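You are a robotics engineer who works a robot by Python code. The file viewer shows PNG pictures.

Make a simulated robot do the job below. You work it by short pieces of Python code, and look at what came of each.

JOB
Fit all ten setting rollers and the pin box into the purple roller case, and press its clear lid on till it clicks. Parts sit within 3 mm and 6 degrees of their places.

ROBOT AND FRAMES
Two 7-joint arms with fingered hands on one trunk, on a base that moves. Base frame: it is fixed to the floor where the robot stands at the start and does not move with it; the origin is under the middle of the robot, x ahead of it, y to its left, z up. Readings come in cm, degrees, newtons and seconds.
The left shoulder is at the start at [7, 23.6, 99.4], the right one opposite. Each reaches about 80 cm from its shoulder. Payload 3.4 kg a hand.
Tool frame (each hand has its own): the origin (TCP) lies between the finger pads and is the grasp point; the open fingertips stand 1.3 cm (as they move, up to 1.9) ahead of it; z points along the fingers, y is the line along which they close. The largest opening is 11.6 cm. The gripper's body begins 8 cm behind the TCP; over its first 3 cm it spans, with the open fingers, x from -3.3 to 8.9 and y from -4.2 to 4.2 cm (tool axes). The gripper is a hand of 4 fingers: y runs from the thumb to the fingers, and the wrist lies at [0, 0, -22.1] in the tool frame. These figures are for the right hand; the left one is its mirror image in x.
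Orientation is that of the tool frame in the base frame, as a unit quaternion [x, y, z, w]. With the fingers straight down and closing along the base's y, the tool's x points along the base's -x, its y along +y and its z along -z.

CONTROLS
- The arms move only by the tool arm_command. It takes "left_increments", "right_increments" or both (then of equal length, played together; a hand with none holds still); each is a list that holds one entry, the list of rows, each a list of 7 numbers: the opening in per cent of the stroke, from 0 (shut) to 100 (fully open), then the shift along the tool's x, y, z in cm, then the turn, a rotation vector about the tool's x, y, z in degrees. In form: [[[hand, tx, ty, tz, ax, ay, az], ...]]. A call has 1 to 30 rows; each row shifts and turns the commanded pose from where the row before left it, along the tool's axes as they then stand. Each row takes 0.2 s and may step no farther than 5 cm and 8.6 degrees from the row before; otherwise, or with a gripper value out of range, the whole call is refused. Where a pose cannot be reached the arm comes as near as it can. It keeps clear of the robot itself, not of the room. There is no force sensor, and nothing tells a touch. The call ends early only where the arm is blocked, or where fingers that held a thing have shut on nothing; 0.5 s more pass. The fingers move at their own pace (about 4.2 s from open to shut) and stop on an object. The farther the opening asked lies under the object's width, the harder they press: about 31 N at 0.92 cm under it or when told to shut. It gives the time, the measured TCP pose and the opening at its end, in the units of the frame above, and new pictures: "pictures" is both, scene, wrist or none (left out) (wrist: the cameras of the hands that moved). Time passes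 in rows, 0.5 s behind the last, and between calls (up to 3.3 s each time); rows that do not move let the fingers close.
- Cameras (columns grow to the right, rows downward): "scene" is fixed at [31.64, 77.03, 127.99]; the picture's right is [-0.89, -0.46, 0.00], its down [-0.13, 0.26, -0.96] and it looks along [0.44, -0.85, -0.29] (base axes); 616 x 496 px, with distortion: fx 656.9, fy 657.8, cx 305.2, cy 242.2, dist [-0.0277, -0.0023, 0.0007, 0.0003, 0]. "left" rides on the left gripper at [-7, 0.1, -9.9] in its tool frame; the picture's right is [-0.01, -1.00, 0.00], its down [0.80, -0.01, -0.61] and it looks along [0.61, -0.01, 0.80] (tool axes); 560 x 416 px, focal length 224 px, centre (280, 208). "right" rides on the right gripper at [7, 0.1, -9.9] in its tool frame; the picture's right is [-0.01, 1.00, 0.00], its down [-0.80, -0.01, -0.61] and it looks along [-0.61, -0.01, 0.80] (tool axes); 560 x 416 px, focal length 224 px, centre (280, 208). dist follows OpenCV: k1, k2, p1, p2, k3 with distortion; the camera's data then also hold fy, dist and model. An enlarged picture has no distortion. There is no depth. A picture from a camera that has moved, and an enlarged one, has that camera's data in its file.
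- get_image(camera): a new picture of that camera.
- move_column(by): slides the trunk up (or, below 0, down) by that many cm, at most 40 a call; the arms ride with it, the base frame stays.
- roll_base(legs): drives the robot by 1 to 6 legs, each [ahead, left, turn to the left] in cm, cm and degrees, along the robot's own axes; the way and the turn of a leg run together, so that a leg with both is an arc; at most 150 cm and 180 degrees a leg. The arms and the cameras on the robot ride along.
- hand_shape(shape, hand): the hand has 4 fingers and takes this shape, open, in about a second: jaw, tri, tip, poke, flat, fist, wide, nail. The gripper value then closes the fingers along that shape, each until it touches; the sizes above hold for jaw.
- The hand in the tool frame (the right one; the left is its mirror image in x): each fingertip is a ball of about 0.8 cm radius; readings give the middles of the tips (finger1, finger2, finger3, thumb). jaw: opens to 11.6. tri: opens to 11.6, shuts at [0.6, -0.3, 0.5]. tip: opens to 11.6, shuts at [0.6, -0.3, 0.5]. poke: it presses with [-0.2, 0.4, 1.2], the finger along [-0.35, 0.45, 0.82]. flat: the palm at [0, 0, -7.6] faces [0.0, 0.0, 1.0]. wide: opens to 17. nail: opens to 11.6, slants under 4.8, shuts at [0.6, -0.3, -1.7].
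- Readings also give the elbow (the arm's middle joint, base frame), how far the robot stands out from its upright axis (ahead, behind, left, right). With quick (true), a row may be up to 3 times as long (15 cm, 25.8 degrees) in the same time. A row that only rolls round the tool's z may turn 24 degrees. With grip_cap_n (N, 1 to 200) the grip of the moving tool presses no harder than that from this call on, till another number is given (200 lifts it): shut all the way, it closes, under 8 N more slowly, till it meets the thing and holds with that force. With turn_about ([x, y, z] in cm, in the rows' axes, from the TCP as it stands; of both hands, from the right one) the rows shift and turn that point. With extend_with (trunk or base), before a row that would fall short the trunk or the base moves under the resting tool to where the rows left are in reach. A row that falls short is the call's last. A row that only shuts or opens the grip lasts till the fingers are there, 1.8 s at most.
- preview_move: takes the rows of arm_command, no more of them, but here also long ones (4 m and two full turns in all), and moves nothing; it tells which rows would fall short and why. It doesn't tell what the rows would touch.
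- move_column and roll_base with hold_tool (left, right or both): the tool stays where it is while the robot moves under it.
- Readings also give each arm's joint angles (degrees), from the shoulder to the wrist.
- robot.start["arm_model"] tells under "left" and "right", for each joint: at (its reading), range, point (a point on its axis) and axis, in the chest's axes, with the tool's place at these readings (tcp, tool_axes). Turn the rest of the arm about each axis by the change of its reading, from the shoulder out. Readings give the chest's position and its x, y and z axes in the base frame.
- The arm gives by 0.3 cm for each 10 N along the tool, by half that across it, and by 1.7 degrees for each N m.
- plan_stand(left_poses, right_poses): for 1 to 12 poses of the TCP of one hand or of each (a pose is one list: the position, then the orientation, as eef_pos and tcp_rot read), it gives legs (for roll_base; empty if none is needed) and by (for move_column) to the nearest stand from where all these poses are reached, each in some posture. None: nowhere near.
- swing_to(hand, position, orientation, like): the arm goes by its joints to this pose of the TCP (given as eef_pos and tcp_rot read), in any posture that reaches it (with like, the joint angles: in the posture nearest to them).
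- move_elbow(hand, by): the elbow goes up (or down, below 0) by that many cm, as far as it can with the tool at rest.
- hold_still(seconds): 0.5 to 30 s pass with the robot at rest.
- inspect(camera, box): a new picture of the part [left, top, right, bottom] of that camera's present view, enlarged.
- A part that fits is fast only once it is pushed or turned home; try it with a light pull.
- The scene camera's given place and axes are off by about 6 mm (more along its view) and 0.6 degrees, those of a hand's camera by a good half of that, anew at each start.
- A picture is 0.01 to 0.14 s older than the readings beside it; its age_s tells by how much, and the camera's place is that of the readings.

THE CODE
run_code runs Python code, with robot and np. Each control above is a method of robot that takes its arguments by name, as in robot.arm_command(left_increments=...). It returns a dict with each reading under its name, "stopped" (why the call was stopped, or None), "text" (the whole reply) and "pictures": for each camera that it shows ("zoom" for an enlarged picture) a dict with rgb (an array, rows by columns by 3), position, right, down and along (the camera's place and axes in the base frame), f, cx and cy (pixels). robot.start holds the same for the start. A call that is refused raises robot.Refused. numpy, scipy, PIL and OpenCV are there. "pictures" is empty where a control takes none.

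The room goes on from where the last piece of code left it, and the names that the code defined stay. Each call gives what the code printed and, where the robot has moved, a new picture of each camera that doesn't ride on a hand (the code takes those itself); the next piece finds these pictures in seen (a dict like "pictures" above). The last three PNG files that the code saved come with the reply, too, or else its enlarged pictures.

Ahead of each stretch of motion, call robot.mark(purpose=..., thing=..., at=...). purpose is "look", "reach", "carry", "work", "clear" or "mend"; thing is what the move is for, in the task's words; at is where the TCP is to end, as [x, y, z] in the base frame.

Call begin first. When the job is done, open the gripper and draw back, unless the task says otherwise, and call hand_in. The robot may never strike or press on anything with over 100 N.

Request:
begin()

```text
The code runs in /workdir/runs/start0.
time: 0.0
left_eef_pos: [38.27, 23.31, 111.79]
left_tcp_rot: [0.0, 1.0, -0.001, -0.001]
left_width: 11.58
left_shape: jaw
left_fingertips: [[-1.93, 6.65, 0.49], [1.96, 6.64, 0.46], [1.95, -6.62, 0.51], [-1.88, -6.63, 0.54]]
left_joint angles: [156.2, 41.5, -116.0, 84.9, 136.0, -115.2, 132.6]
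left_elbow: [17.24, 39.69, 119.23]
right_eef_pos: [52.38, -24.12, 110.59]
right_tcp_rot: [0.0, 1.0, -0.001, 0.0]
right_width: 11.6
right_shape: jaw
right_fingertips: [[1.92, 6.65, 0.54], [-1.81, 6.63, 0.48], [-1.92, -6.66, 0.49], [1.86, -6.49, 0.6]]
right_joint angles: [138.1, 18.9, -122.8, 41.1, -49.9, 115.1, 108.0]
right_elbow: [25.91, -29.94, 118.18]
trunk travel left (down, up): [-50.1, 43.9]
robot x, y, heading: [-0.09, -0.29, 0.1]
stands out: [56.9, 26.3, 47.3, 37.3]
chest position: [0.22, -0.04, 99.31]
chest axes: [[1.0, 0.0, -0.0026], [0.0, 1.0, -0.0002], [0.0026, 0.0002, 1.0]]
at 0 s; pictures: scene
```

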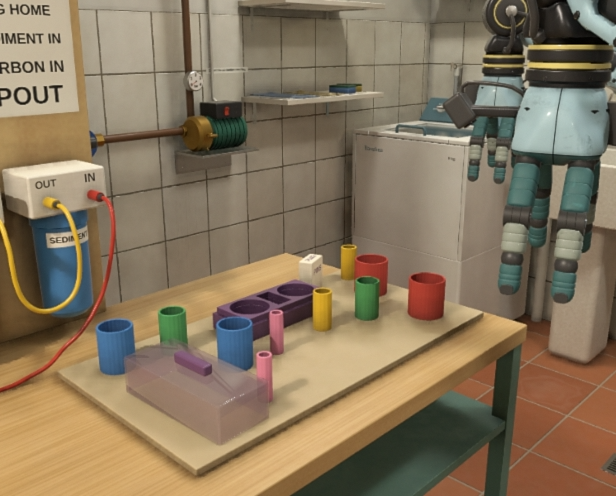

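```python
from PIL import Image
import json
print(robot.start.keys())
print(robot.start['text'])
print(robot.start['arm_model'])
def save(p,name,scale=1):
    im=Image.fromarray(np.asarray(p['rgb']).astype(np.uint8))
    if scale!=1: im=im.resize((int(im.width*scale),int(im.height*scale)),Image.LANCZOS)
    im.save(name)
r=robot.inspect(camera='scene',box=[190,230,460,390]); z1=r['pictures']['zoom']; save(z1,'z1.png')
print({k:v for k,v in z1.items() if k!='rgb'}, z1['rgb'].shape)
r=robot.get_image(camera='left'); L0=r['pictures']['left']; save(L0,'L0.png',2)
r=robot.get_image(camera='right'); R0=r['pictures']['right']; save(R0,'R0.png',2)
print({k:v for k,v in L0.items() if k!='rgb'})
print({k:v for k,v in R0.items() if k!='rgb'})
```

```text
dict_keys(['stopped', 'text', 'time', 'left_eef_pos', 'left_tcp_rot', 'left_width', 'left_shape', 'left_fingertips', 'left_joint angles', 'left_elbow', 'right_eef_pos', 'right_tcp_rot', 'right_width', 'right_shape', 'right_fingertips', 'right_joint angles', 'right_elbow', 'trunk travel left (down, up)', 'robot x, y, heading', 'stands out', 'chest position', 'chest axes', 'pictures', 'arm_model'])
time: 0.0
left_eef_pos: [38.27, 23.31, 111.79]
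left_tcp_rot: [0.0, 1.0, -0.001, -0.001]
left_width: 11.58
left_shape: jaw
left_fingertips: [[-1.93, 6.65, 0.49], [1.96, 6.64, 0.46], [1.95, -6.62, 0.51], [-1.88, -6.63, 0.54]]
left_joint angles: [156.2, 41.5, -116.0, 84.9, 136.0, -115.2, 132.6]
left_elbow: [17.24, 39.69, 119.23]
right_eef_pos: [52.38, -24.12, 110.59]
right_tcp_rot: [0.0, 1.0, -0.001, 0.0]
right_width: 11.6
right_shape: jaw
right_fingertips: [[1.92, 6.65, 0.54], [-1.81, 6.63, 0.48], [-1.92, -6.66, 0.49], [1.86, -6.49, 0.6]]
right_joint angles: [138.1, 18.9, -122.8, 41.1, -49.9, 115.1, 108.0]
right_elbow: [25.91, -29.94, 118.18]
trunk travel left (down, up): [-50.1, 43.9]
robot x, y, heading: [-0.09, -0.29, 0.1]
stands out: [56.9, 26.3, 47.3, 37.3]
chest position: [0.22, -0.04, 99.31]
chest axes: [[1.0, 0.0, -0.0026], [0.0, 1.0, -0.0002], [0.0026, 0.0002, 1.0]]
{'left': {'at': [156.24, 41.46, -116.01, 84.93, 135.97, -115.22, 132.63], 'range': [[-66.0, 170.0], [-23.0, 147.0], [-147.0, 147.0], [2.0, 144.0], [-164.0, 164.0], [-115.0, 115.0], [-172.0, 172.0]], 'point': [[6.75, 16.9, 0.03], [6.75, 23.59, 0.03], [9.21, 29.02, 5.67], [16.79, 39.76, 19.87], [23.94, 35.87, 25.91], [37.64, 23.23, 34.75], [37.67, 23.23, 29.25]], 'axis': [[0.0, -1.0, -0.0002], [-0.9162, -0.0001, 0.4006], [-0.3002, -0.662, -0.6868], [0.7072, 0.3287, -0.626], [-0.6642, 0.6125, -0.4286], [-0.677, -0.736, -0.0028], [-0.0039, -0.0002, 1.0]], 'slides': [False, False, False, False, False, False, False], 'tcp': [37.73, 23.24, 12.61], 'tool_axes': [[-1.0, -0.0003, -0.0039], [-0.0003, 1.0, 0.0002], [0.0039, 0.0002, -1.0]]}, 'right': {'at': [138.11, 18.85, -122.81, 41.08, -49.89, 115.11, 107.96], 'range': [[-66.0, 170.0], [-23.0, 147.0], [-147.0, 147.0], [2.0, 144.0], [-164.0, 164.0], [-115.0, 115.0], [-172.0, 172.0]], 'point': [[6.75, -16.94,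 0.02], [6.75, -23.63, 0.02], [11.92, -26.28, 5.81], [25.66, -30.19, 18.88], [33.93, -29.81, 24.71], [51.66, -24.05, 33.55], [51.69, -24.05, 28.05]], 'axis': [[0.0, -1.0, -0.0002], [0.7461, 0.0001, -0.6658], [0.6301, -0.3233, 0.706], [-0.5105, 0.5126, 0.6904], [0.8594, 0.2789, 0.4284], [-0.3082, 0.9513, -0.0011], [0.0046, 0.0003, -1.0]], 'slides': [False, False, False, False, False, False, False], 'tcp': [51.77, -24.05, 11.41], 'tool_axes': [[-1.0, 0.0001, -0.0046], [0.0001, 1.0, 0.0003], [0.0046, 0.0003, -1.0]]}}
{'position': array([ 31.64,  77.03, 127.99]), 'right': array([-0.888 , -0.4598,  0.    ]), 'down': array([-0.1327,  0.2564, -0.9574]), 'along': array([ 0.4402, -0.8502, -0.2887]), 'f': 1495.2, 'cx': 262.7, 'cy': 95.8, 'age_s': 0.092} (500, 616, 3)
{'position': array([ 45.27,  23.35, 121.64]), 'right': array([ 8.7e-03, -1.0e+00, -3.0e-04]), 'down': array([-0.7937, -0.0072,  0.6082]), 'along': array([-0.6082, -0.0051, -0.7937]), 'f': 224.0, 'cx': 280.0, 'cy': 208.0, 'age_s': 0.047}
{'position': array([ 45.3 , -24.  , 120.49]), 'right': array([ 9.6e-03,  1.0e+00, -7.0e-04]), 'down': array([ 0.7954, -0.0072,  0.606 ]), 'along': array([ 0.6059, -0.0064, -0.7955]), 'f': 224.0, 'cx': 280.0, 'cy': 208.0, 'age_s': 0.045}
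at 0 s; pictures: z1.png, L0.png, R0.png
```

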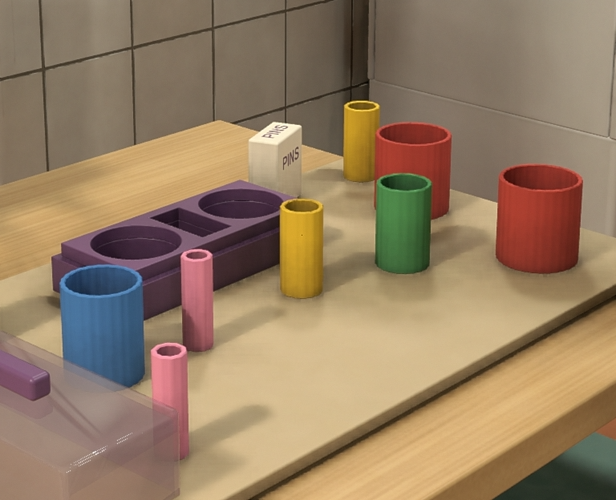

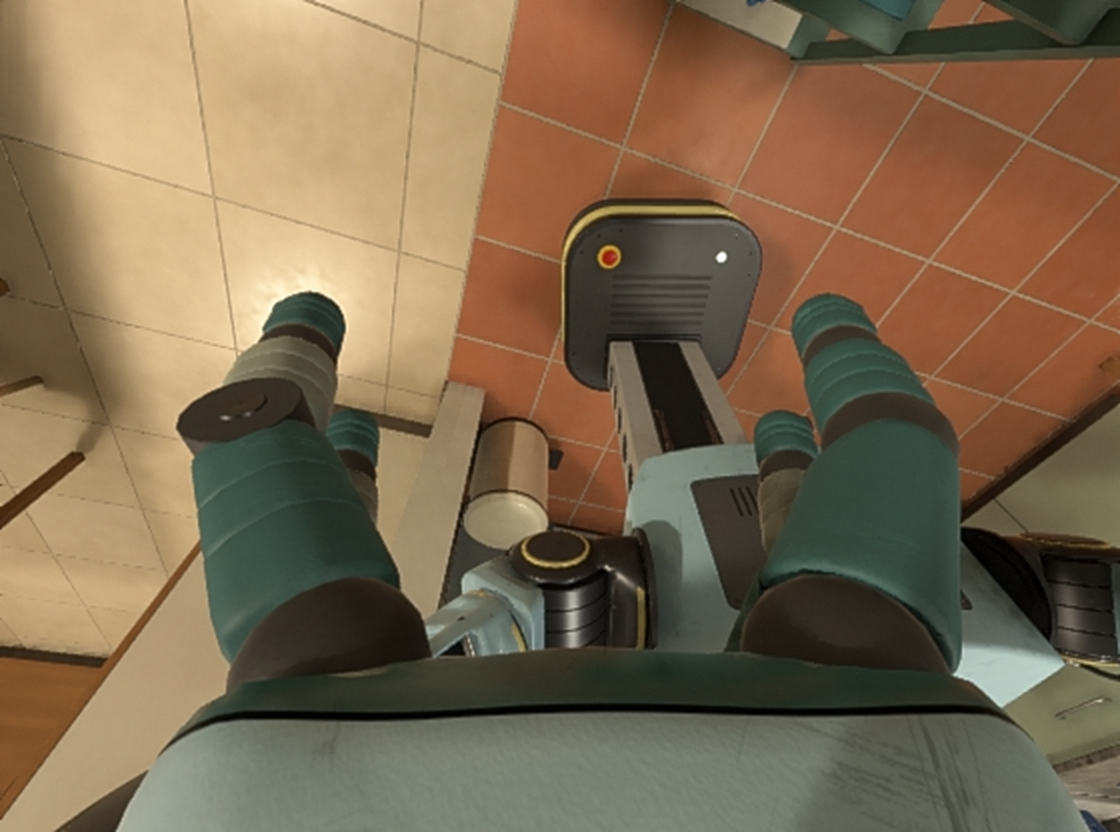

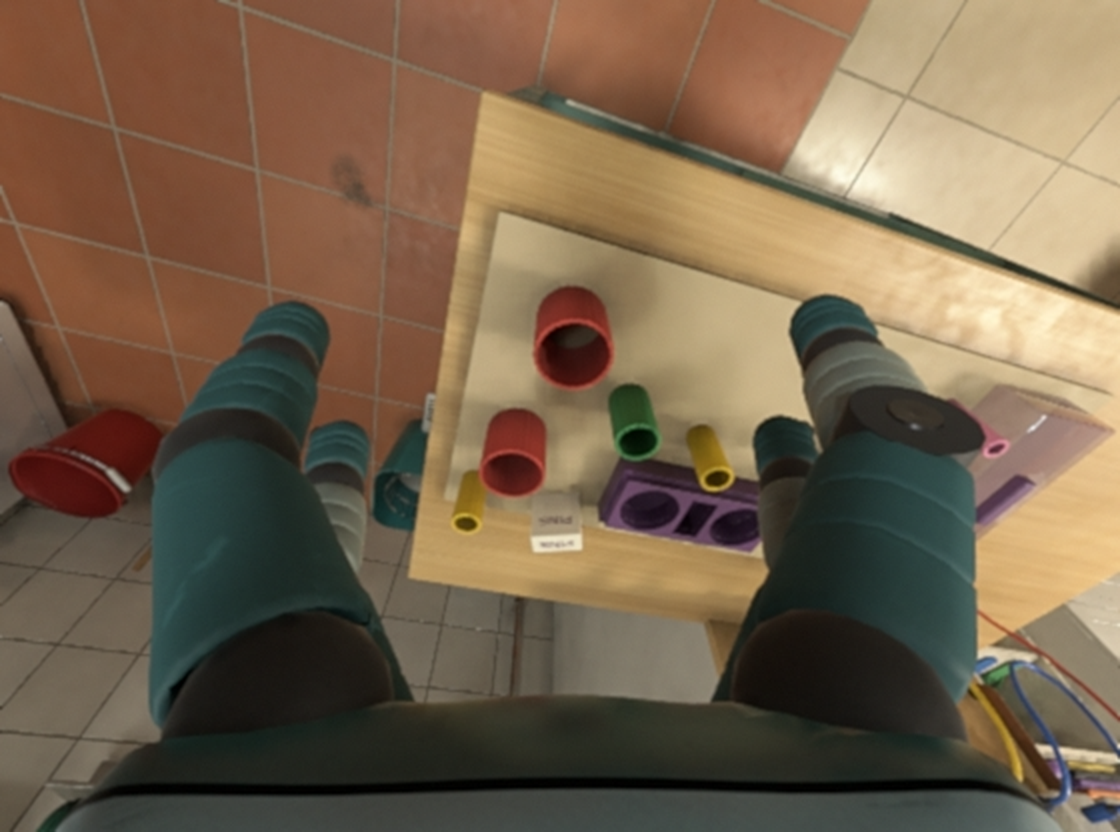

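```python
Z={}
def zoom(cam,box,name=None,scale=1):
    r=robot.inspect(camera=cam,box=box); p=r['pictures']['zoom']
    if name: save(p,name+'.png',scale); Z[name]=p
    return p
p=zoom('scene',[200,245,340,355],'s_case',2); print(p['rgb'].shape,p['f'],p['cx'],p['cy'])
p=zoom('scene',[85,295,295,460],'s_lid',2); print(p['rgb'].shape,p['f'],p['cx'],p['cy'])
p=zoom('right',[215,130,395,290],'r_a',2); print(p['rgb'].shape,p['f'],p['cx'],p['cy'])
```

```text
(500, 616, 3) 2886.2 462.8 -3.9
(500, 616, 3) 1914.3 645.6 -145.4
(416, 560, 3) 582.4 215.0 202.8
at 0 s; pictures: s_case.png, s_lid.png, r_a.png
```

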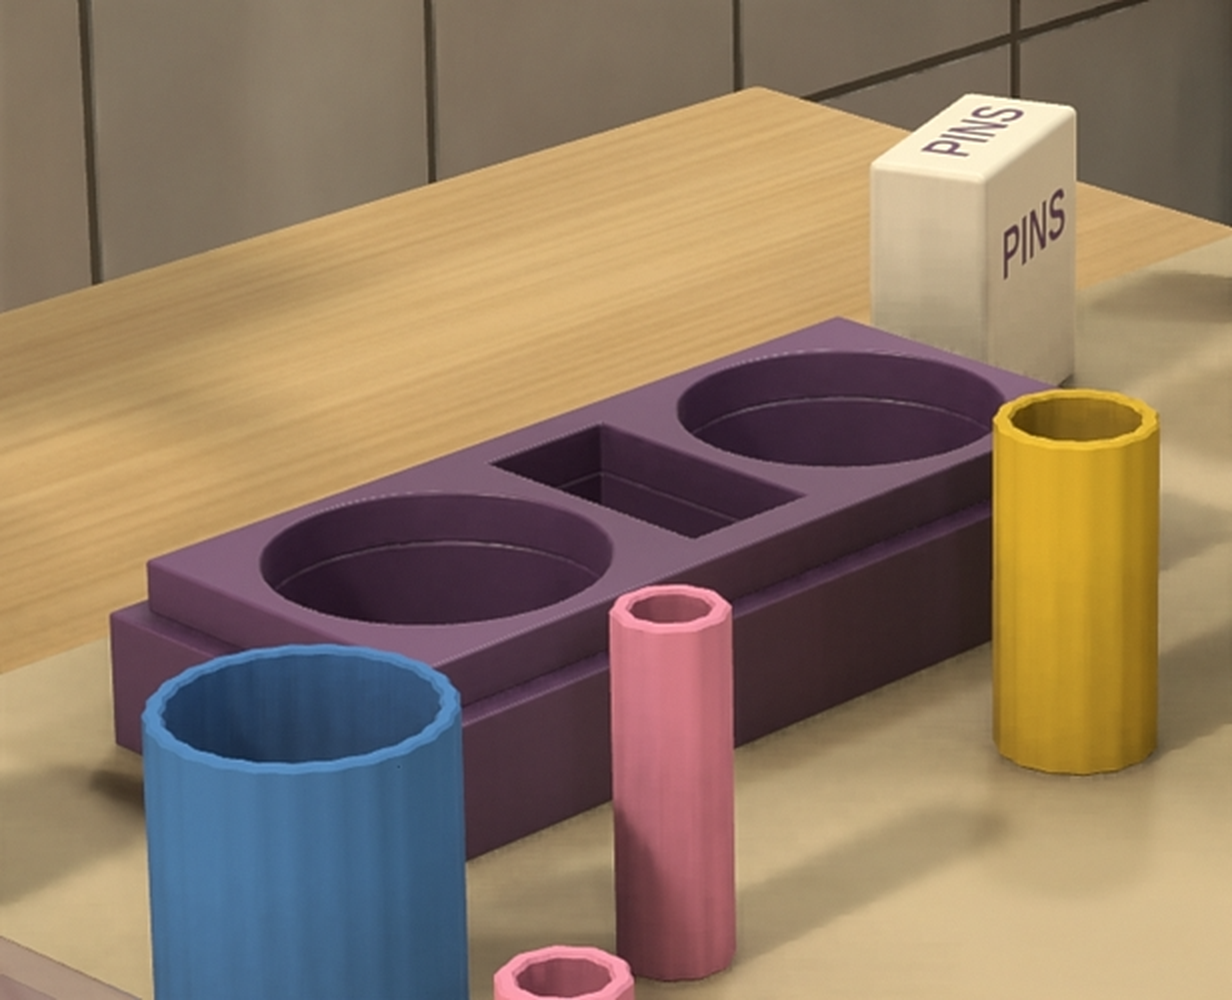

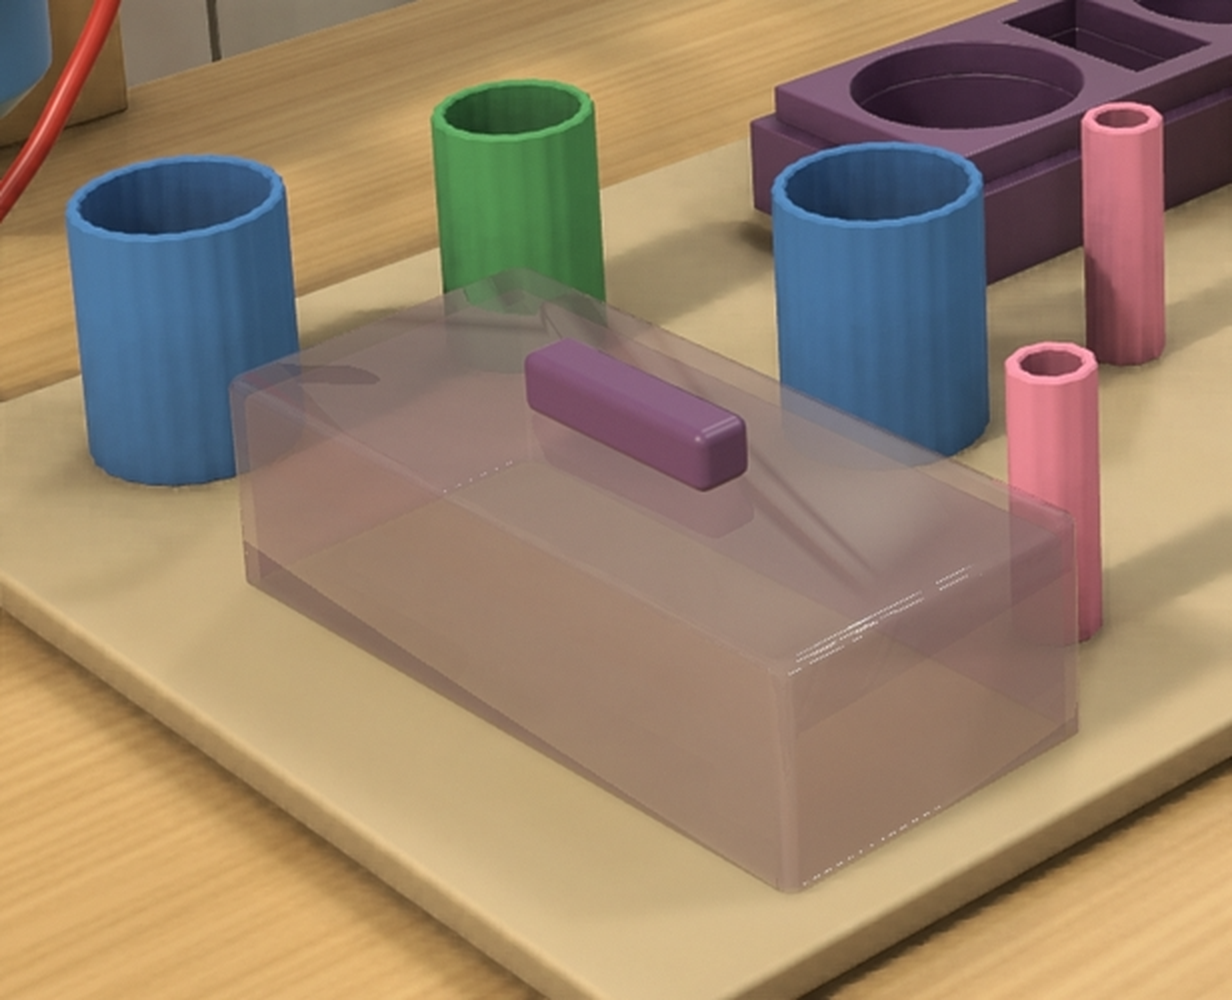

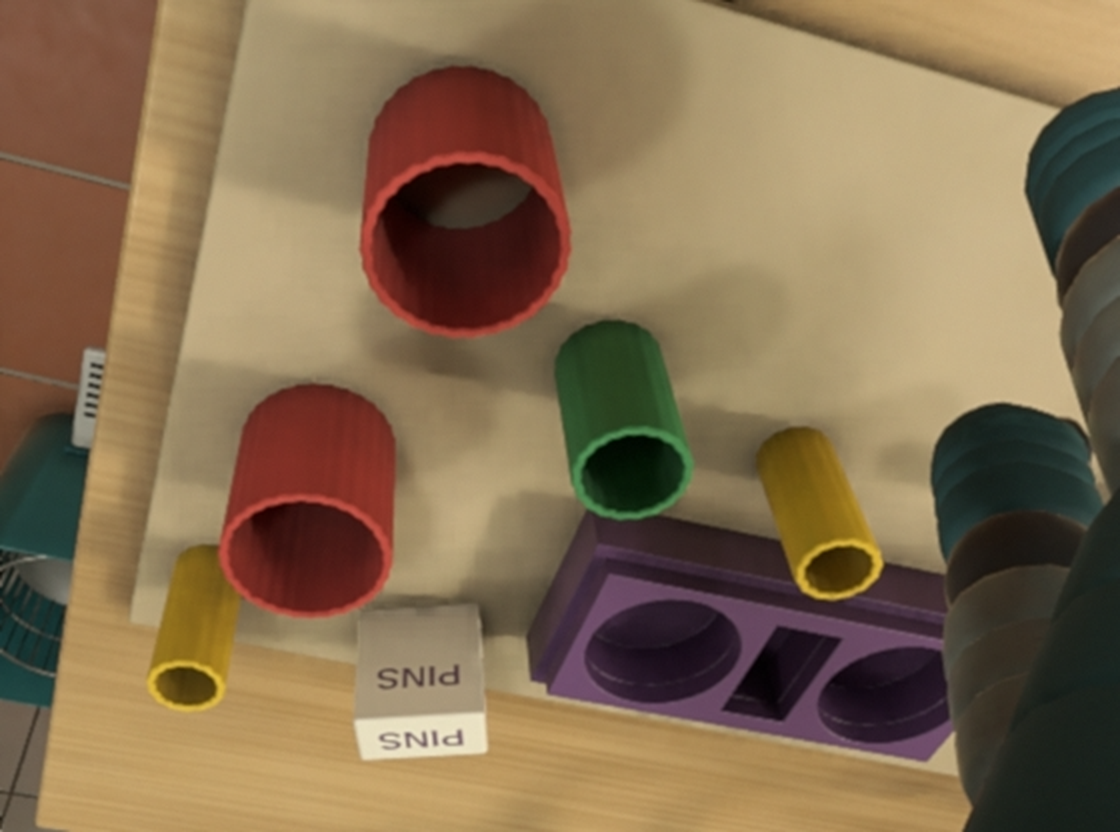

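```python
import cv2
from scipy.spatial.transform import Rotation as Rot
from scipy.optimize import least_squares
np.set_printoptions(precision=2,suppress=True,linewidth=160)
def ray(p,u,v):
    d=np.array(p['along'])+np.array(p['right'])*(u-p['cx'])/p['f']+np.array(p['down'])*(v-p['cy'])/p['f']
    return np.array(p['position'],float),d/np.linalg.norm(d)
def proj(p,X):
    X=np.atleast_2d(X)-p['position']
    z=X@p['along']
    return np.stack([p['cx']+p['f']*(X@p['right'])/z,p['cy']+p['f']*(X@p['down'])/z],-1)
def onz(p,u,v,z):
    o,d=ray(p,u,v); return o+d*(z-o[2])/d[2]
def tri(obs):
    A=np.zeros((3,3));b=np.zeros(3);rs=[]
    for p,u,v in obs:
        o,d=ray(p,u,v);M=np.eye(3)-np.outer(d,d);A+=M;b+=M@o;rs.append((o,M))
    X=np.linalg.solve(A,b)
    return X,[round(float(np.linalg.norm(M@(X-o))),2) for o,M in rs]
sc=Z['s_case'];ra=Z['r_a']
print('yellow top',tri([(sc,1076/2,417/2),(ra,839/2,569/2)]))
print('well R',tri([(sc,843/2,408/2),(ra,663/2,651/2)]))
print('case far right corner',tri([(sc,838/2,317/2),(ra,549/2,694/2)]))
print('case far left corner',tri([(sc,148/2,562/2),(ra,928/2,760/2)]))
print('slot far right',tri([(sc,602/2,424/2),(ra,724/2,710/2)]))
print('slot far left',tri([(sc,492/2,463/2),(ra,784/2,720/2)]))
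print('slot near left',tri([(sc,696/2,540/2),(ra,841/2,638/2)]))
print('slot near right',tri([(sc,807/2,495/2),(ra,776/2,626/2)]))
print('red top',tri([(z1,540,177),(ra,466/2,245/2)]))
print('red2 top',tri([(z1,413.5,134),(ra,307/2,555/2)]))
print('green top',tri([(z1,404,183),(ra,632/2,473/2)]))
print('yel2 top',tri([(z1,362,106),(ra,187/2,686/2)]))
p=zoom('scene',[330,230,460,335],'s_right',2)
p=zoom('right',[420,170,560,290],'r_lid',2)
p=zoom('right',[290,215,390,290],'r_case',2)
```

```text
yellow top (array([ 74.12, -10.09,  91.29]), [0.56, 0.56])
well R (array([ 81.46, -14.96,  88.56]), [0.59, 0.59])
case far right corner (array([ 83.98, -19.44,  88.61]), [0.64, 0.64])
case far left corner (array([88.89, -2.41, 88.53]), [0.55, 0.55])
slot far right (array([ 85.09, -11.99,  88.64]), [0.61, 0.61])
slot far left (array([85.89, -9.31, 88.6 ]), [0.58, 0.58])
slot near left (array([80.74, -7.91, 88.53]), [0.62, 0.62])
slot near right (array([ 79.94, -10.66,  88.58]), [0.62, 0.62])
red top (array([ 61.27, -23.19,  91.18]), [0.51, 0.51])
red2 top (array([ 73.27, -28.56,  91.25]), [0.59, 0.59])
green top (array([ 69.67, -17.7 ,  91.23]), [0.59, 0.59])
yel2 top (array([ 79.92, -33.56,  91.36]), [0.67, 0.67])
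at 0 s; pictures: s_right.png, r_lid.png, r_case.png
```

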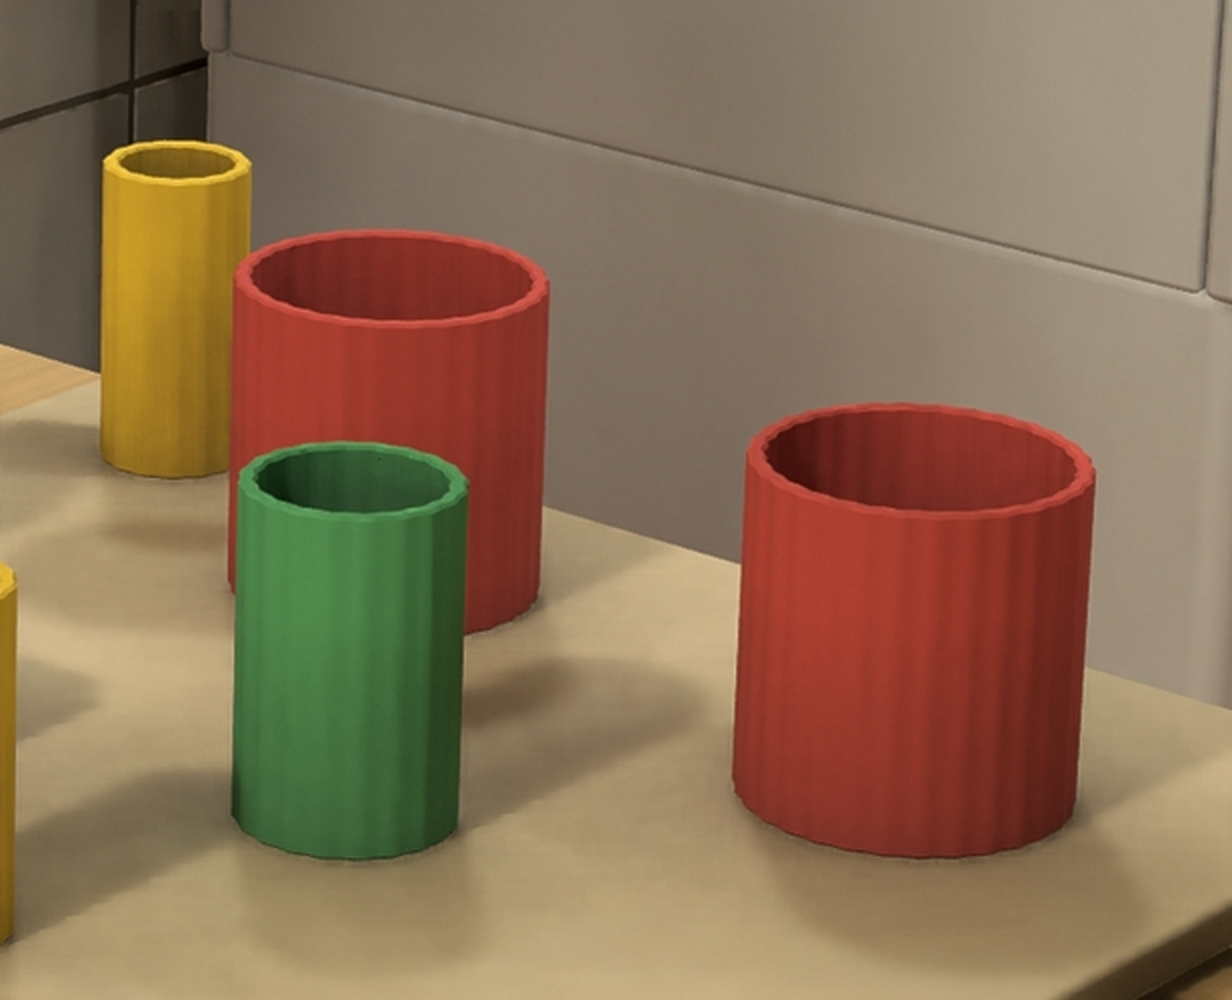

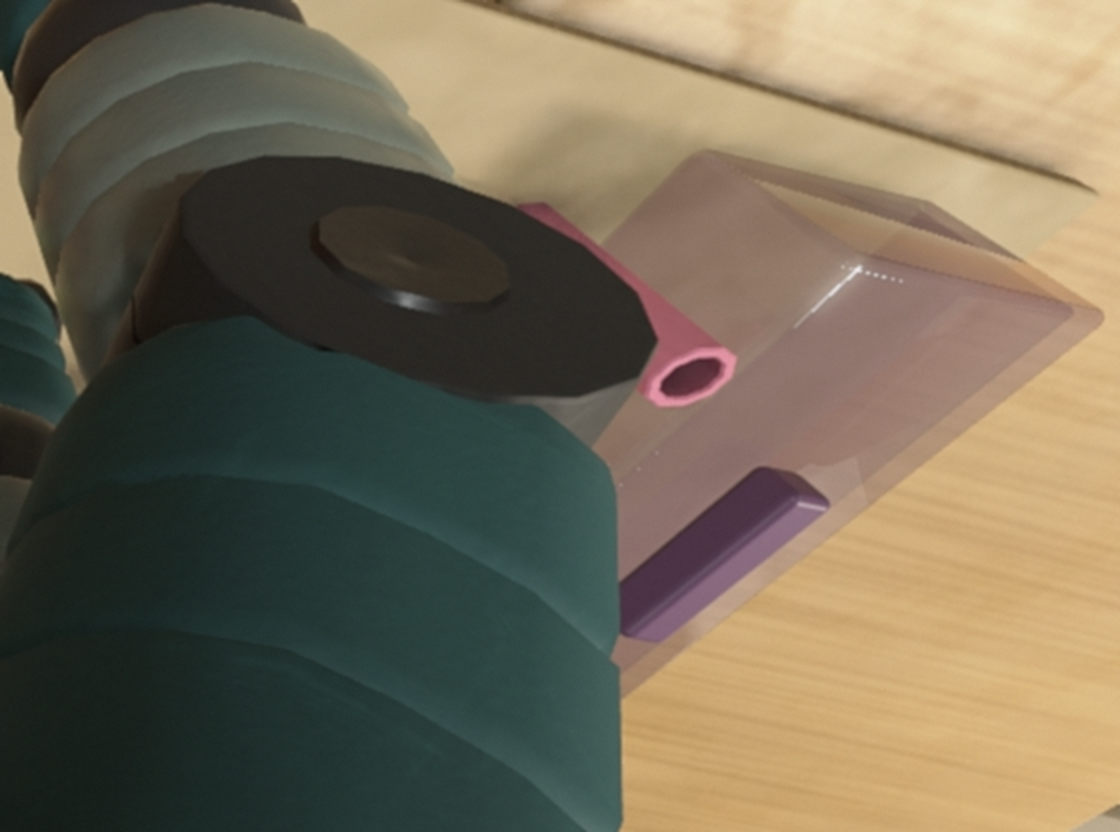

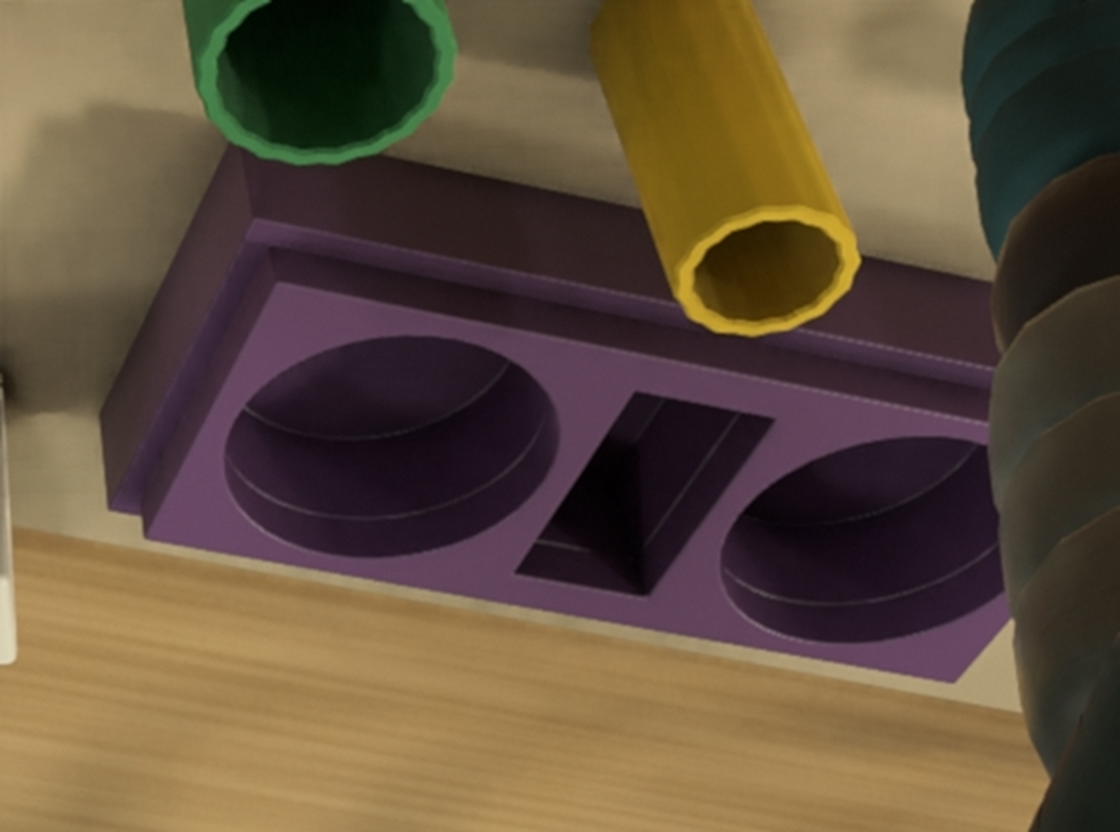

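```python
sr=Z['s_right'];sl=Z['s_lid'];rl=Z['r_lid'];rc=Z['r_case']
S0=zoom('scene',[0,0,616,496],'s_full',2); print(S0['f'],S0['cx'],S0['cy'],S0['rgb'].shape)
def corr(p,c):
    q=dict(p); R=Rot.from_rotvec(np.radians(c[3:6])).as_matrix()
    q['position']=np.array(p['position'])+c[:3]
    for k in('right','down','along'): q[k]=R@p[k]
    return q
pairs=[((sc,1076,417),(rc,766,271)),((sc,843,408),(rc,392,446)),((sc,838,317),(rc,147,539)),((sc,148,562),(rc,955,683)),
((sc,602,424),(rc,514,573)),((sc,492,463),(rc,649,596)),((sc,696,540),(rc,776,417)),((sc,807,495),(rc,636,391)),
((sr,921,461),(ra,466,245)),((sr,392,278),(ra,307,555)),((sr,353,480),(ra,632,473)),((sr,177,162),(ra,187,686)),
((sl,1051,362),(rl,689,376))]
def res(x):
    out=[]
    for (a,b) in pairs:
        o1,d1=ray(corr(a[0],x[:6]),a[1]/2,a[2]/2);o2,d2=ray(corr(b[0],x[6:]),b[1]/2,b[2]/2)
        n=np.cross(d1,d2);n/=np.linalg.norm(n); out.append((o1-o2)@n/0.05)
    return np.r_[out,x[:3]/0.6,x[3:6]/0.6,x[6:9]/0.3,x[9:]/0.3]
s=least_squares(res,np.zeros(12));x0=s.x;print(x0,res(x0)[:13]*0.05)
cs=lambda p:corr(p,x0[:6]); ch=lambda p:corr(p,x0[6:])
for a,b in pairs: print(tri([(cs(a[0]),a[1]/2,a[2]/2),(ch(b[0]),b[1]/2,b[2]/2)]))
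zt=91.2
for n,p,u,v,w,vb in[('redA',sr,921,461,349,857),('redB',sr,392,278,317,None),('greenA',sr,353,480,231,858),('yelB',sr,177,162,149,477),('yelA',sc,1076,417,167,774),('pinkA',sc,671,608,124,982),('pinkB',sl,1051,362,93,None),('blueA',sl,878,186,212,470),('blueB',sl,177,198,221,486),('greenB',sl,513,110,165,372)]:
    q=cs(p);X=onz(q,u/2,v/2,zt);d=(X-q['position'])@q['along'];D=w/2/q['f']*d
    zb=None
    if vb:
        e=q['position']-X;e[2]=0;e/=np.linalg.norm(e)
        zs=np.linspace(80,90,1001);vs=proj(q,np.array([[*(X+e*D/2)[:2],z] for z in zs]))[:,1];zb=zs[np.argmin(abs(vs-vb/2))]
    print(n,X,round(D,2),zb)
q=ch(R0)
for n,u,v,z in[('tableFR',483,90,84),('tableF',1120,312,84),('tableBR',409,577,84),('matFR',499,212,84.8),('matBR',445,497,84.8),('matFL',1108,392,84.8)]: print(n,onz(q,u/2,v/2,z))
q=cs(sl)
for n,u,v in[('lid b1',246,583),('lid b2',790,895),('lid b3',1079,730)]: print(n,onz(q,u/2,v/2,84.8))
for n,u,v in [('base fl',570,200),('base fr',755,205)]: print(n,onz(L0,u/2,v/2,20))
```

```text
649.8 305.3 245.0 (500, 616, 3)
[ 0.11 -0.    0.05 -0.24 -0.44  0.23 -0.03  0.   -0.01  0.04  0.1  -0.01] [ 0.01  0.05 -0.02  0.01 -0.01  0.01 -0.03 -0.02 -0.01  0.05 -0.02 -0.02  0.01]
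(array([ 74.45, -10.07,  91.62]), [0.0, 0.0])
(array([ 81.82, -14.91,  88.92]), [0.02, 0.02])
(array([ 84.4 , -19.43,  88.96]), [0.01, 0.01])
(array([89.31, -2.38, 88.89]), [0.01, 0.01])
(array([ 85.56, -12.08,  88.93]), [0.01, 0.01])
(array([86.29, -9.27, 88.96]), [0.0, 0.0])
(array([81.04, -7.79, 88.9 ]), [0.02, 0.02])
(array([ 80.25, -10.56,  88.94]), [0.01, 0.01])
(array([ 61.51, -23.15,  91.59]), [0.0, 0.0])
(array([ 73.6 , -28.52,  91.64]), [0.03, 0.03])
(array([ 69.96, -17.68,  91.63]), [0.01, 0.01])
(array([ 80.35, -33.56,  91.71]), [0.01, 0.01])
(array([71.14, 13.19, 91.5 ]), [0.01, 0.01])
redA [ 61.83 -24.23  91.2 ] 6.17 84.94
redB [ 74.15 -29.84  91.2 ] 6.13 None
greenA [ 70.4  -18.78  91.2 ] 4.05 84.9
yelB [ 81.02 -35.09  91.2 ] 3.06 84.89
yelA [ 74.95 -11.09  91.2 ] 3.02 84.86
pinkA [76.98  0.04 91.2 ] 2.06 84.88
pinkB [71.46 12.66 91.2 ] 2.01 None
blueA [80.07  6.4  91.2 ] 5.09 84.97
blueB [94.62 14.6  91.2 ] 5.28 84.9
greenB [90.95  6.57 91.2 ] 4.16 84.94
tableFR [ 45.96 -29.08  84.  ]
tableF [62.08 24.49 84.  ]
tableBR [101.15 -45.77  84.  ]
matFR [ 53.28 -28.61  84.8 ]
matBR [ 84.   -37.71  84.8 ]
matFL [69.96 28.4  84.8 ]
lid b1 [88.79 19.4  84.8 ]
lid b2 [70.83 23.87 84.8 ]
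lid b3 [68.86 16.13 84.8 ]
base fl [24.2  21.11 20.  ]
base fr [ 23.57 -17.76  20.  ]
at 0 s; pictures: s_full.png
```

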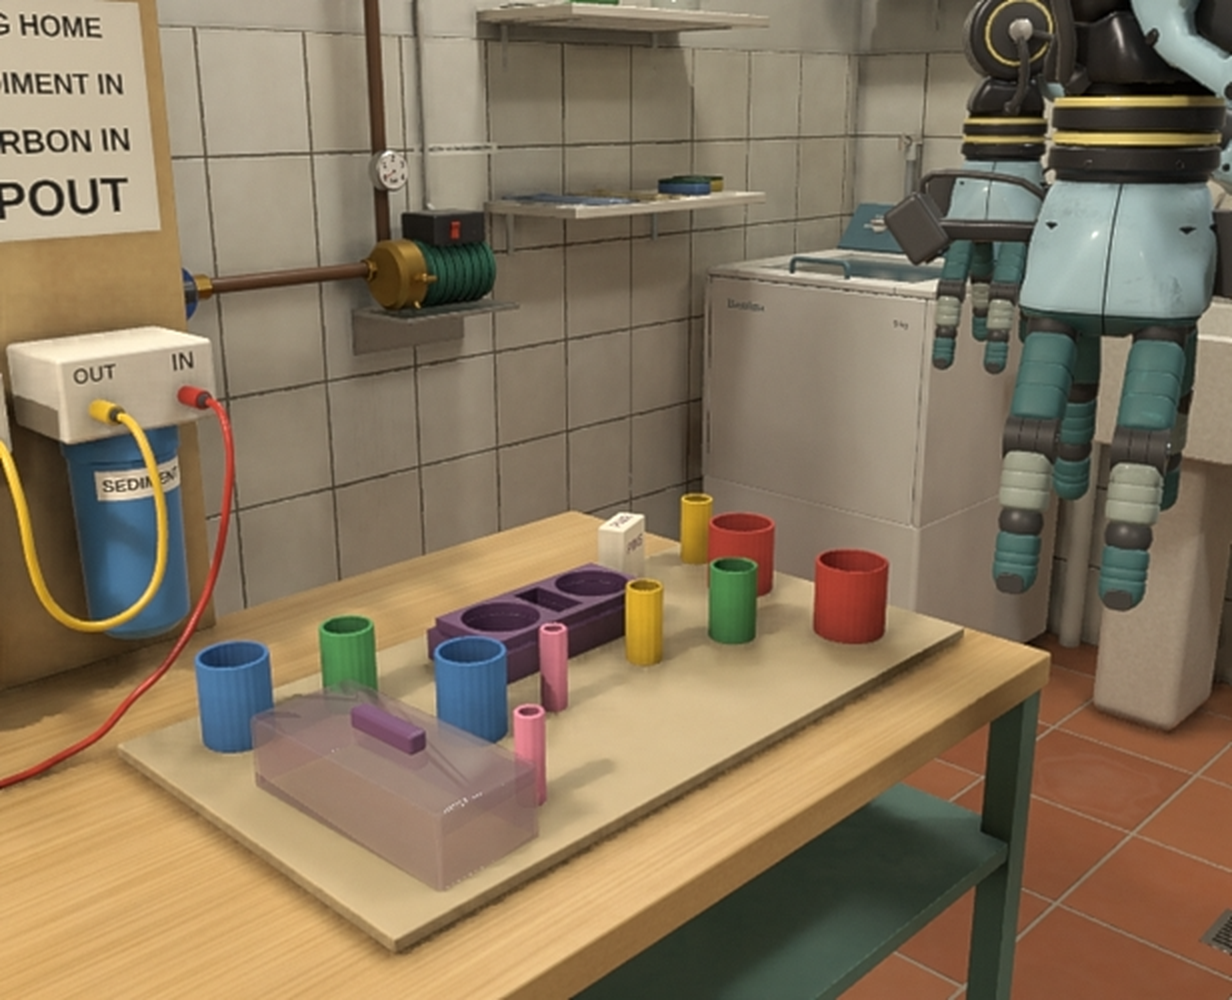

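```python
p=zoom('left',[260,0,560,220],'l_base',2)
p=zoom('scene',[300,300,560,496],'s_under',2)
p=zoom('right',[220,20,560,180],'r_edge',2)
q=cs(S0)
for n,u,v,z in[('tableFR',1048,651,84.6),('tableF',500,965,84.6),('tableBR',576,511,84.6),('matFL',396,945,85.35),('matFR',963,628,85.35),('matBL',118,746,85.35),('panel foot',216,627,84.6),('panel foot2',0,690,84.6)]: print(n,onz(q,u/2,v/2,z))
```

```text
tableFR [ 45.98 -28.18  84.6 ]
tableF [64.4  27.67 84.6 ]
tableBR [100.06 -44.77  84.6 ]
matFL [69.66 29.63 85.35]
matFR [ 53.04 -28.15  85.35]
matBL [100.64  20.18  85.35]
panel foot [111.64  -0.69  84.6 ]
panel foot2 [117.45  16.7   84.6 ]
at 0 s; pictures: l_base.png, s_under.png, r_edge.png
```

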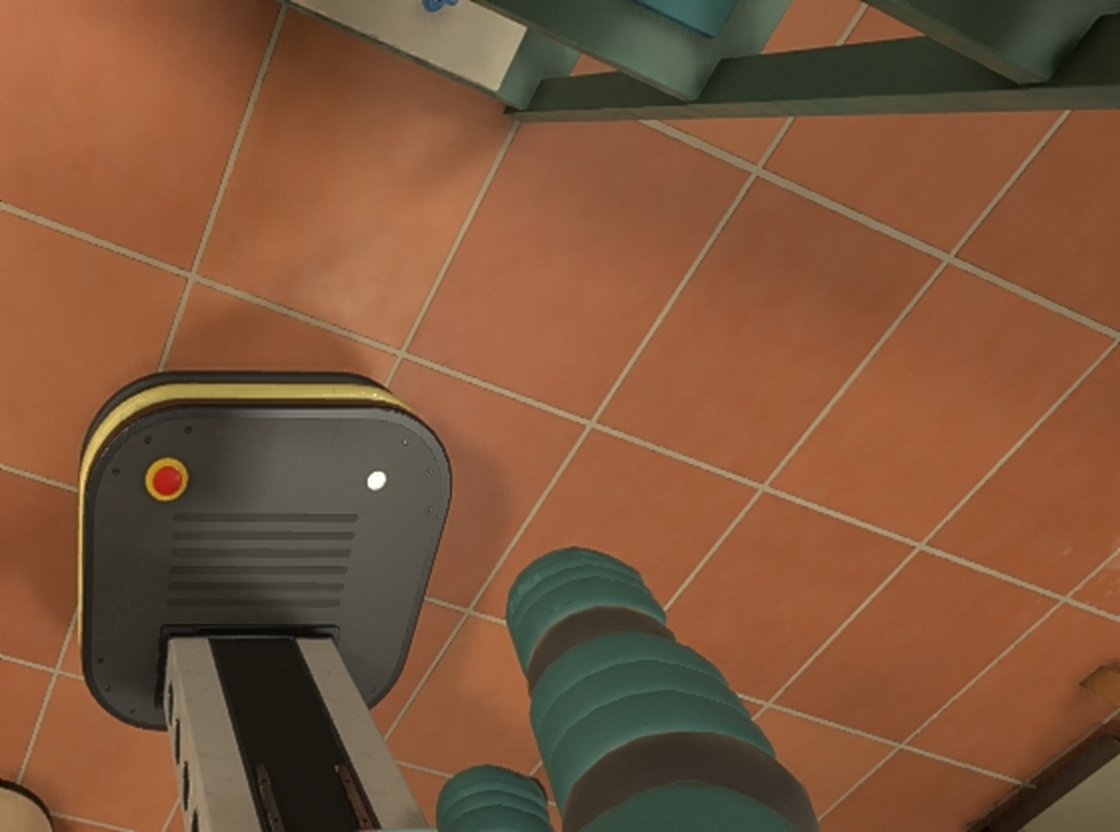

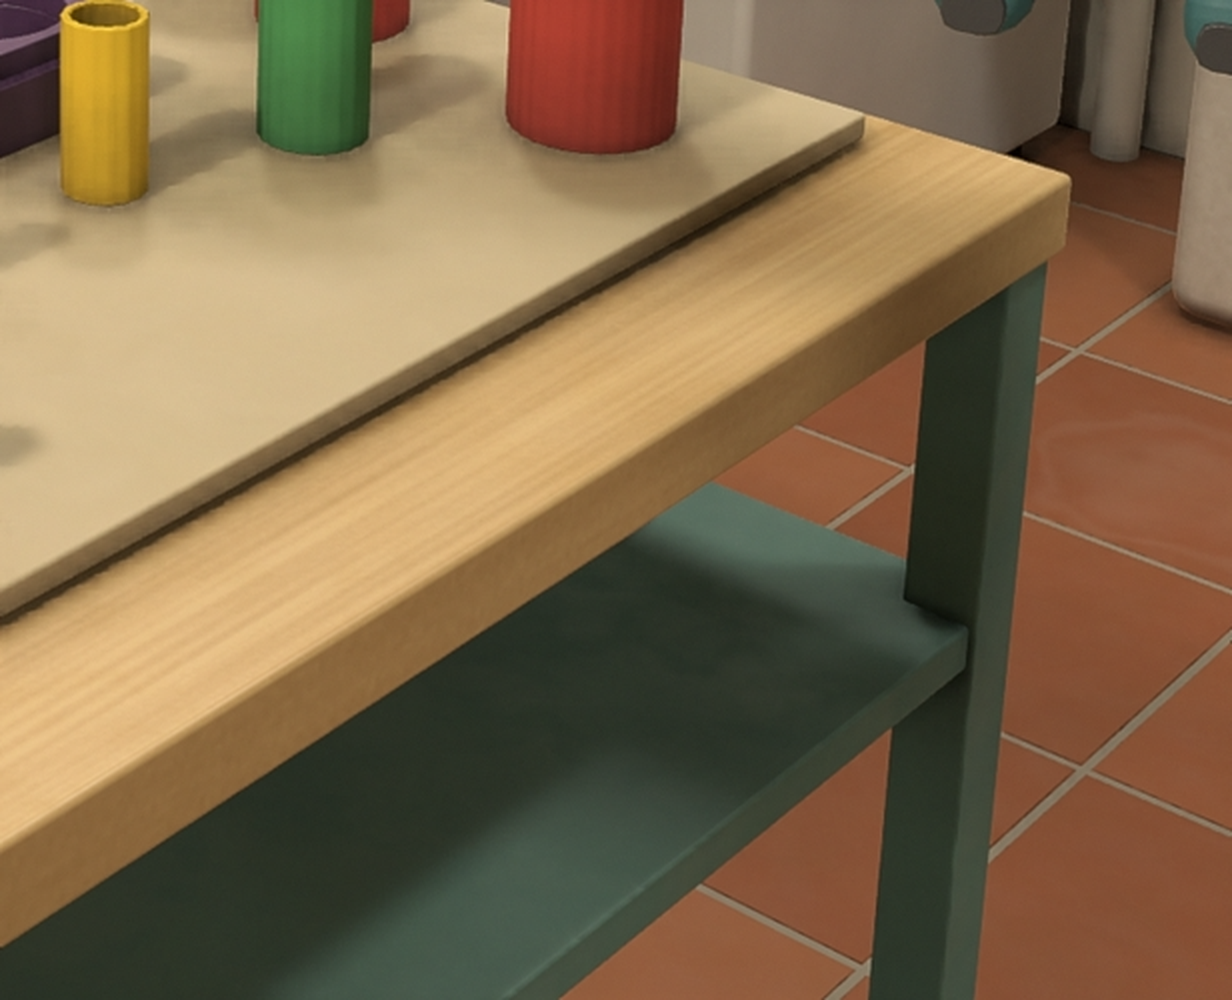

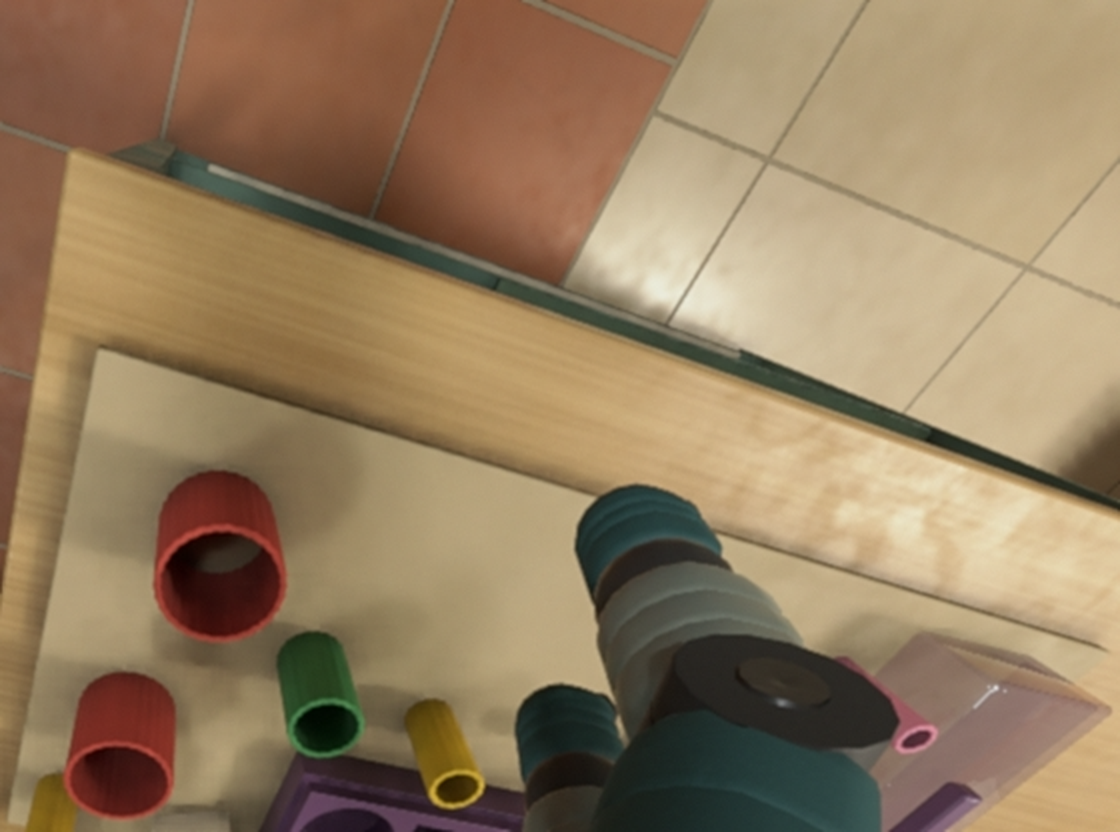

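```python
lb=Z['l_base']
th=np.radians(-16.7); A=np.array([np.cos(th),np.sin(th),0]);B=np.array([-np.sin(th),np.cos(th),0])
ab=lambda X:np.array([X@A,X@B,X[2]])
for z in(0,3,6): print('front bottom',z,onz(lb,160/2,372/2,z),onz(lb,360/2,373/2,z))
for z in(10,15,20,25,30): print('top',z,[onz(lb,u/2,v/2,z)[:2] for u,v in[(260,408),(451,480),(82,480),(160,728),(405,670),(110,425),(425,425)]])
for z in(8,12,16): print('yellow',z,[onz(lb,u/2,v/2,z)[:2] for u,v in[(260,383),(77,560)]])
print('leg foot',ab(onz(lb,512/2,121/2,0)))
for z in(5,10,15): print('shelf',z,ab(onz(lb,522/2,110/2,z)),ab(onz(lb,285/2,3/2,z)))
re=Z['r_edge']
for z in(10,20,30): print('white',z,ab(onz(re,210/2,165/2,z)),ab(onz(re,740/2,350/2,z)),ab(onz(re,1119/2,492/2,z)))
print('chair',onz(L0,40,228,0),onz(L0,20,190,0))
AM=robot.start['arm_model']['right']
def fk(q,AM=AM):
    R=np.eye(3);t=np.zeros(3);pts=[]
    for i in range(7):
        p=np.array(AM['point'][i]);a=np.array(AM['axis'][i]);a=a/np.linalg.norm(a)
        pts.append(R@p+t)
        Ri=Rot.from_rotvec(a*np.radians(q[i]-AM['at'][i])).as_matrix()
        t=t+R@(p-Ri@p);R=R@Ri
    return R@np.array(AM['tcp'])+t,R@np.array(AM['tool_axes']).T,np.array(pts)
q0=np.array(AM['at'])
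for e in(2,10,20,30,41,60,80,100):
    q=q0.copy();q[3]=e;P=fk(q)[2];print(e,np.linalg.norm(P[5]-P[1]))
print(np.linalg.norm(P[3]-P[1]),np.linalg.norm(P[5]-P[3]))
q=cs(sc)
print('box',[tri([(cs(sc),a[0]/2,a[1]/2),(ch(ra),b[0]/2,b[1]/2)]) for a,b in[((869,168),(488,753)),((986,180),(485,712)),((1078,103),(355,718)),((968,92),(361,760))]])
```

```text
front bottom 0 [20.3  11.75  0.  ] [ 20.41 -15.01   0.  ]
front bottom 3 [20.91 12.04  3.  ] [ 21.02 -14.06   3.  ]
front bottom 6 [21.53 12.33  6.  ] [ 21.63 -13.11   6.  ]
top 10 [array([18.3 , -0.16]), array([  9.57, -26.7 ]), array([ 9.14, 22.09]), array([-30.3 ,   8.97]), array([-19.25, -27.8 ]), array([16.1 , 18.63]), array([ 16.45, -21.44])]
top 15 [array([19.51,  0.89]), array([ 11.17, -24.46]), array([10.76, 22.15]), array([-26.91,   9.61]), array([-16.36, -25.51]), array([17.41, 18.84]), array([ 17.74, -19.43])]
top 20 [array([20.72,  1.95]), array([ 12.77, -22.22]), array([12.38, 22.2 ]), array([-23.53,  10.26]), array([-13.47, -23.22]), array([18.71, 19.05]), array([ 19.03, -17.42])]
top 25 [array([21.93,  3.  ]), array([ 14.37, -19.97]), array([13.99, 22.26]), array([-20.15,  10.9 ]), array([-10.59, -20.93]), array([20.02, 19.26]), array([ 20.32, -15.42])]
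top 30 [array([23.13,  4.05]), array([ 15.96, -17.73]), array([15.61, 22.32]), array([-16.76,  11.55]), array([ -7.7 , -18.64]), array([21.33, 19.47]), array([ 21.62, -13.41])]
yellow 8 [array([20.78, -0.15]), array([-2.83, 22.62])]
yellow 12 [array([21.64,  0.67]), array([-1.14, 22.65])]
yellow 16 [array([22.5,  1.5]), array([ 0.55, 22.67])]
leg foot [ 52.72 -12.02   0.  ]
shelf 5 [ 53.19 -10.55   5.  ] [53.38 17.95  5.  ]
shelf 10 [52.48 -8.58 10.  ] [52.66 18.69 10.  ]
shelf 15 [51.77 -6.61 15.  ] [51.95 19.44 15.  ]
white 10 [53.81 -7.45 10.  ] [53.46 69.79 10.  ] [ 54.32 141.5   10.  ]
white 20 [53.49 -7.68 20.  ] [53.17 62.57 20.  ] [ 53.96 127.79  20.  ]
white 30 [53.18 -7.91 30.  ] [52.89 55.35 30.  ] [ 53.59 114.08  30.  ]
chair [-68.03 198.74   0.  ] [-34.82 190.34   0.  ]
2 57.78576471955358
10 57.9751164904933
20 57.81568367401772
30 57.21741389058714
41 56.05803915307716
60 52.85211466418365
80 47.91966341856839
100 41.5396062174427
27.50129633308219 30.47800026248441
box [(array([ 85.08, -22.04,  91.29]), [0.05, 0.05]), (array([ 82.46, -22.21,  91.34]), [0.02, 0.02]), (array([ 82.83, -27.32,  91.42]), [0.07, 0.07]), (array([ 85.43, -27.21,  91.39]), [0.01, 0.01])]
at 0 s; pictures: none, as the robot has not moved
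```

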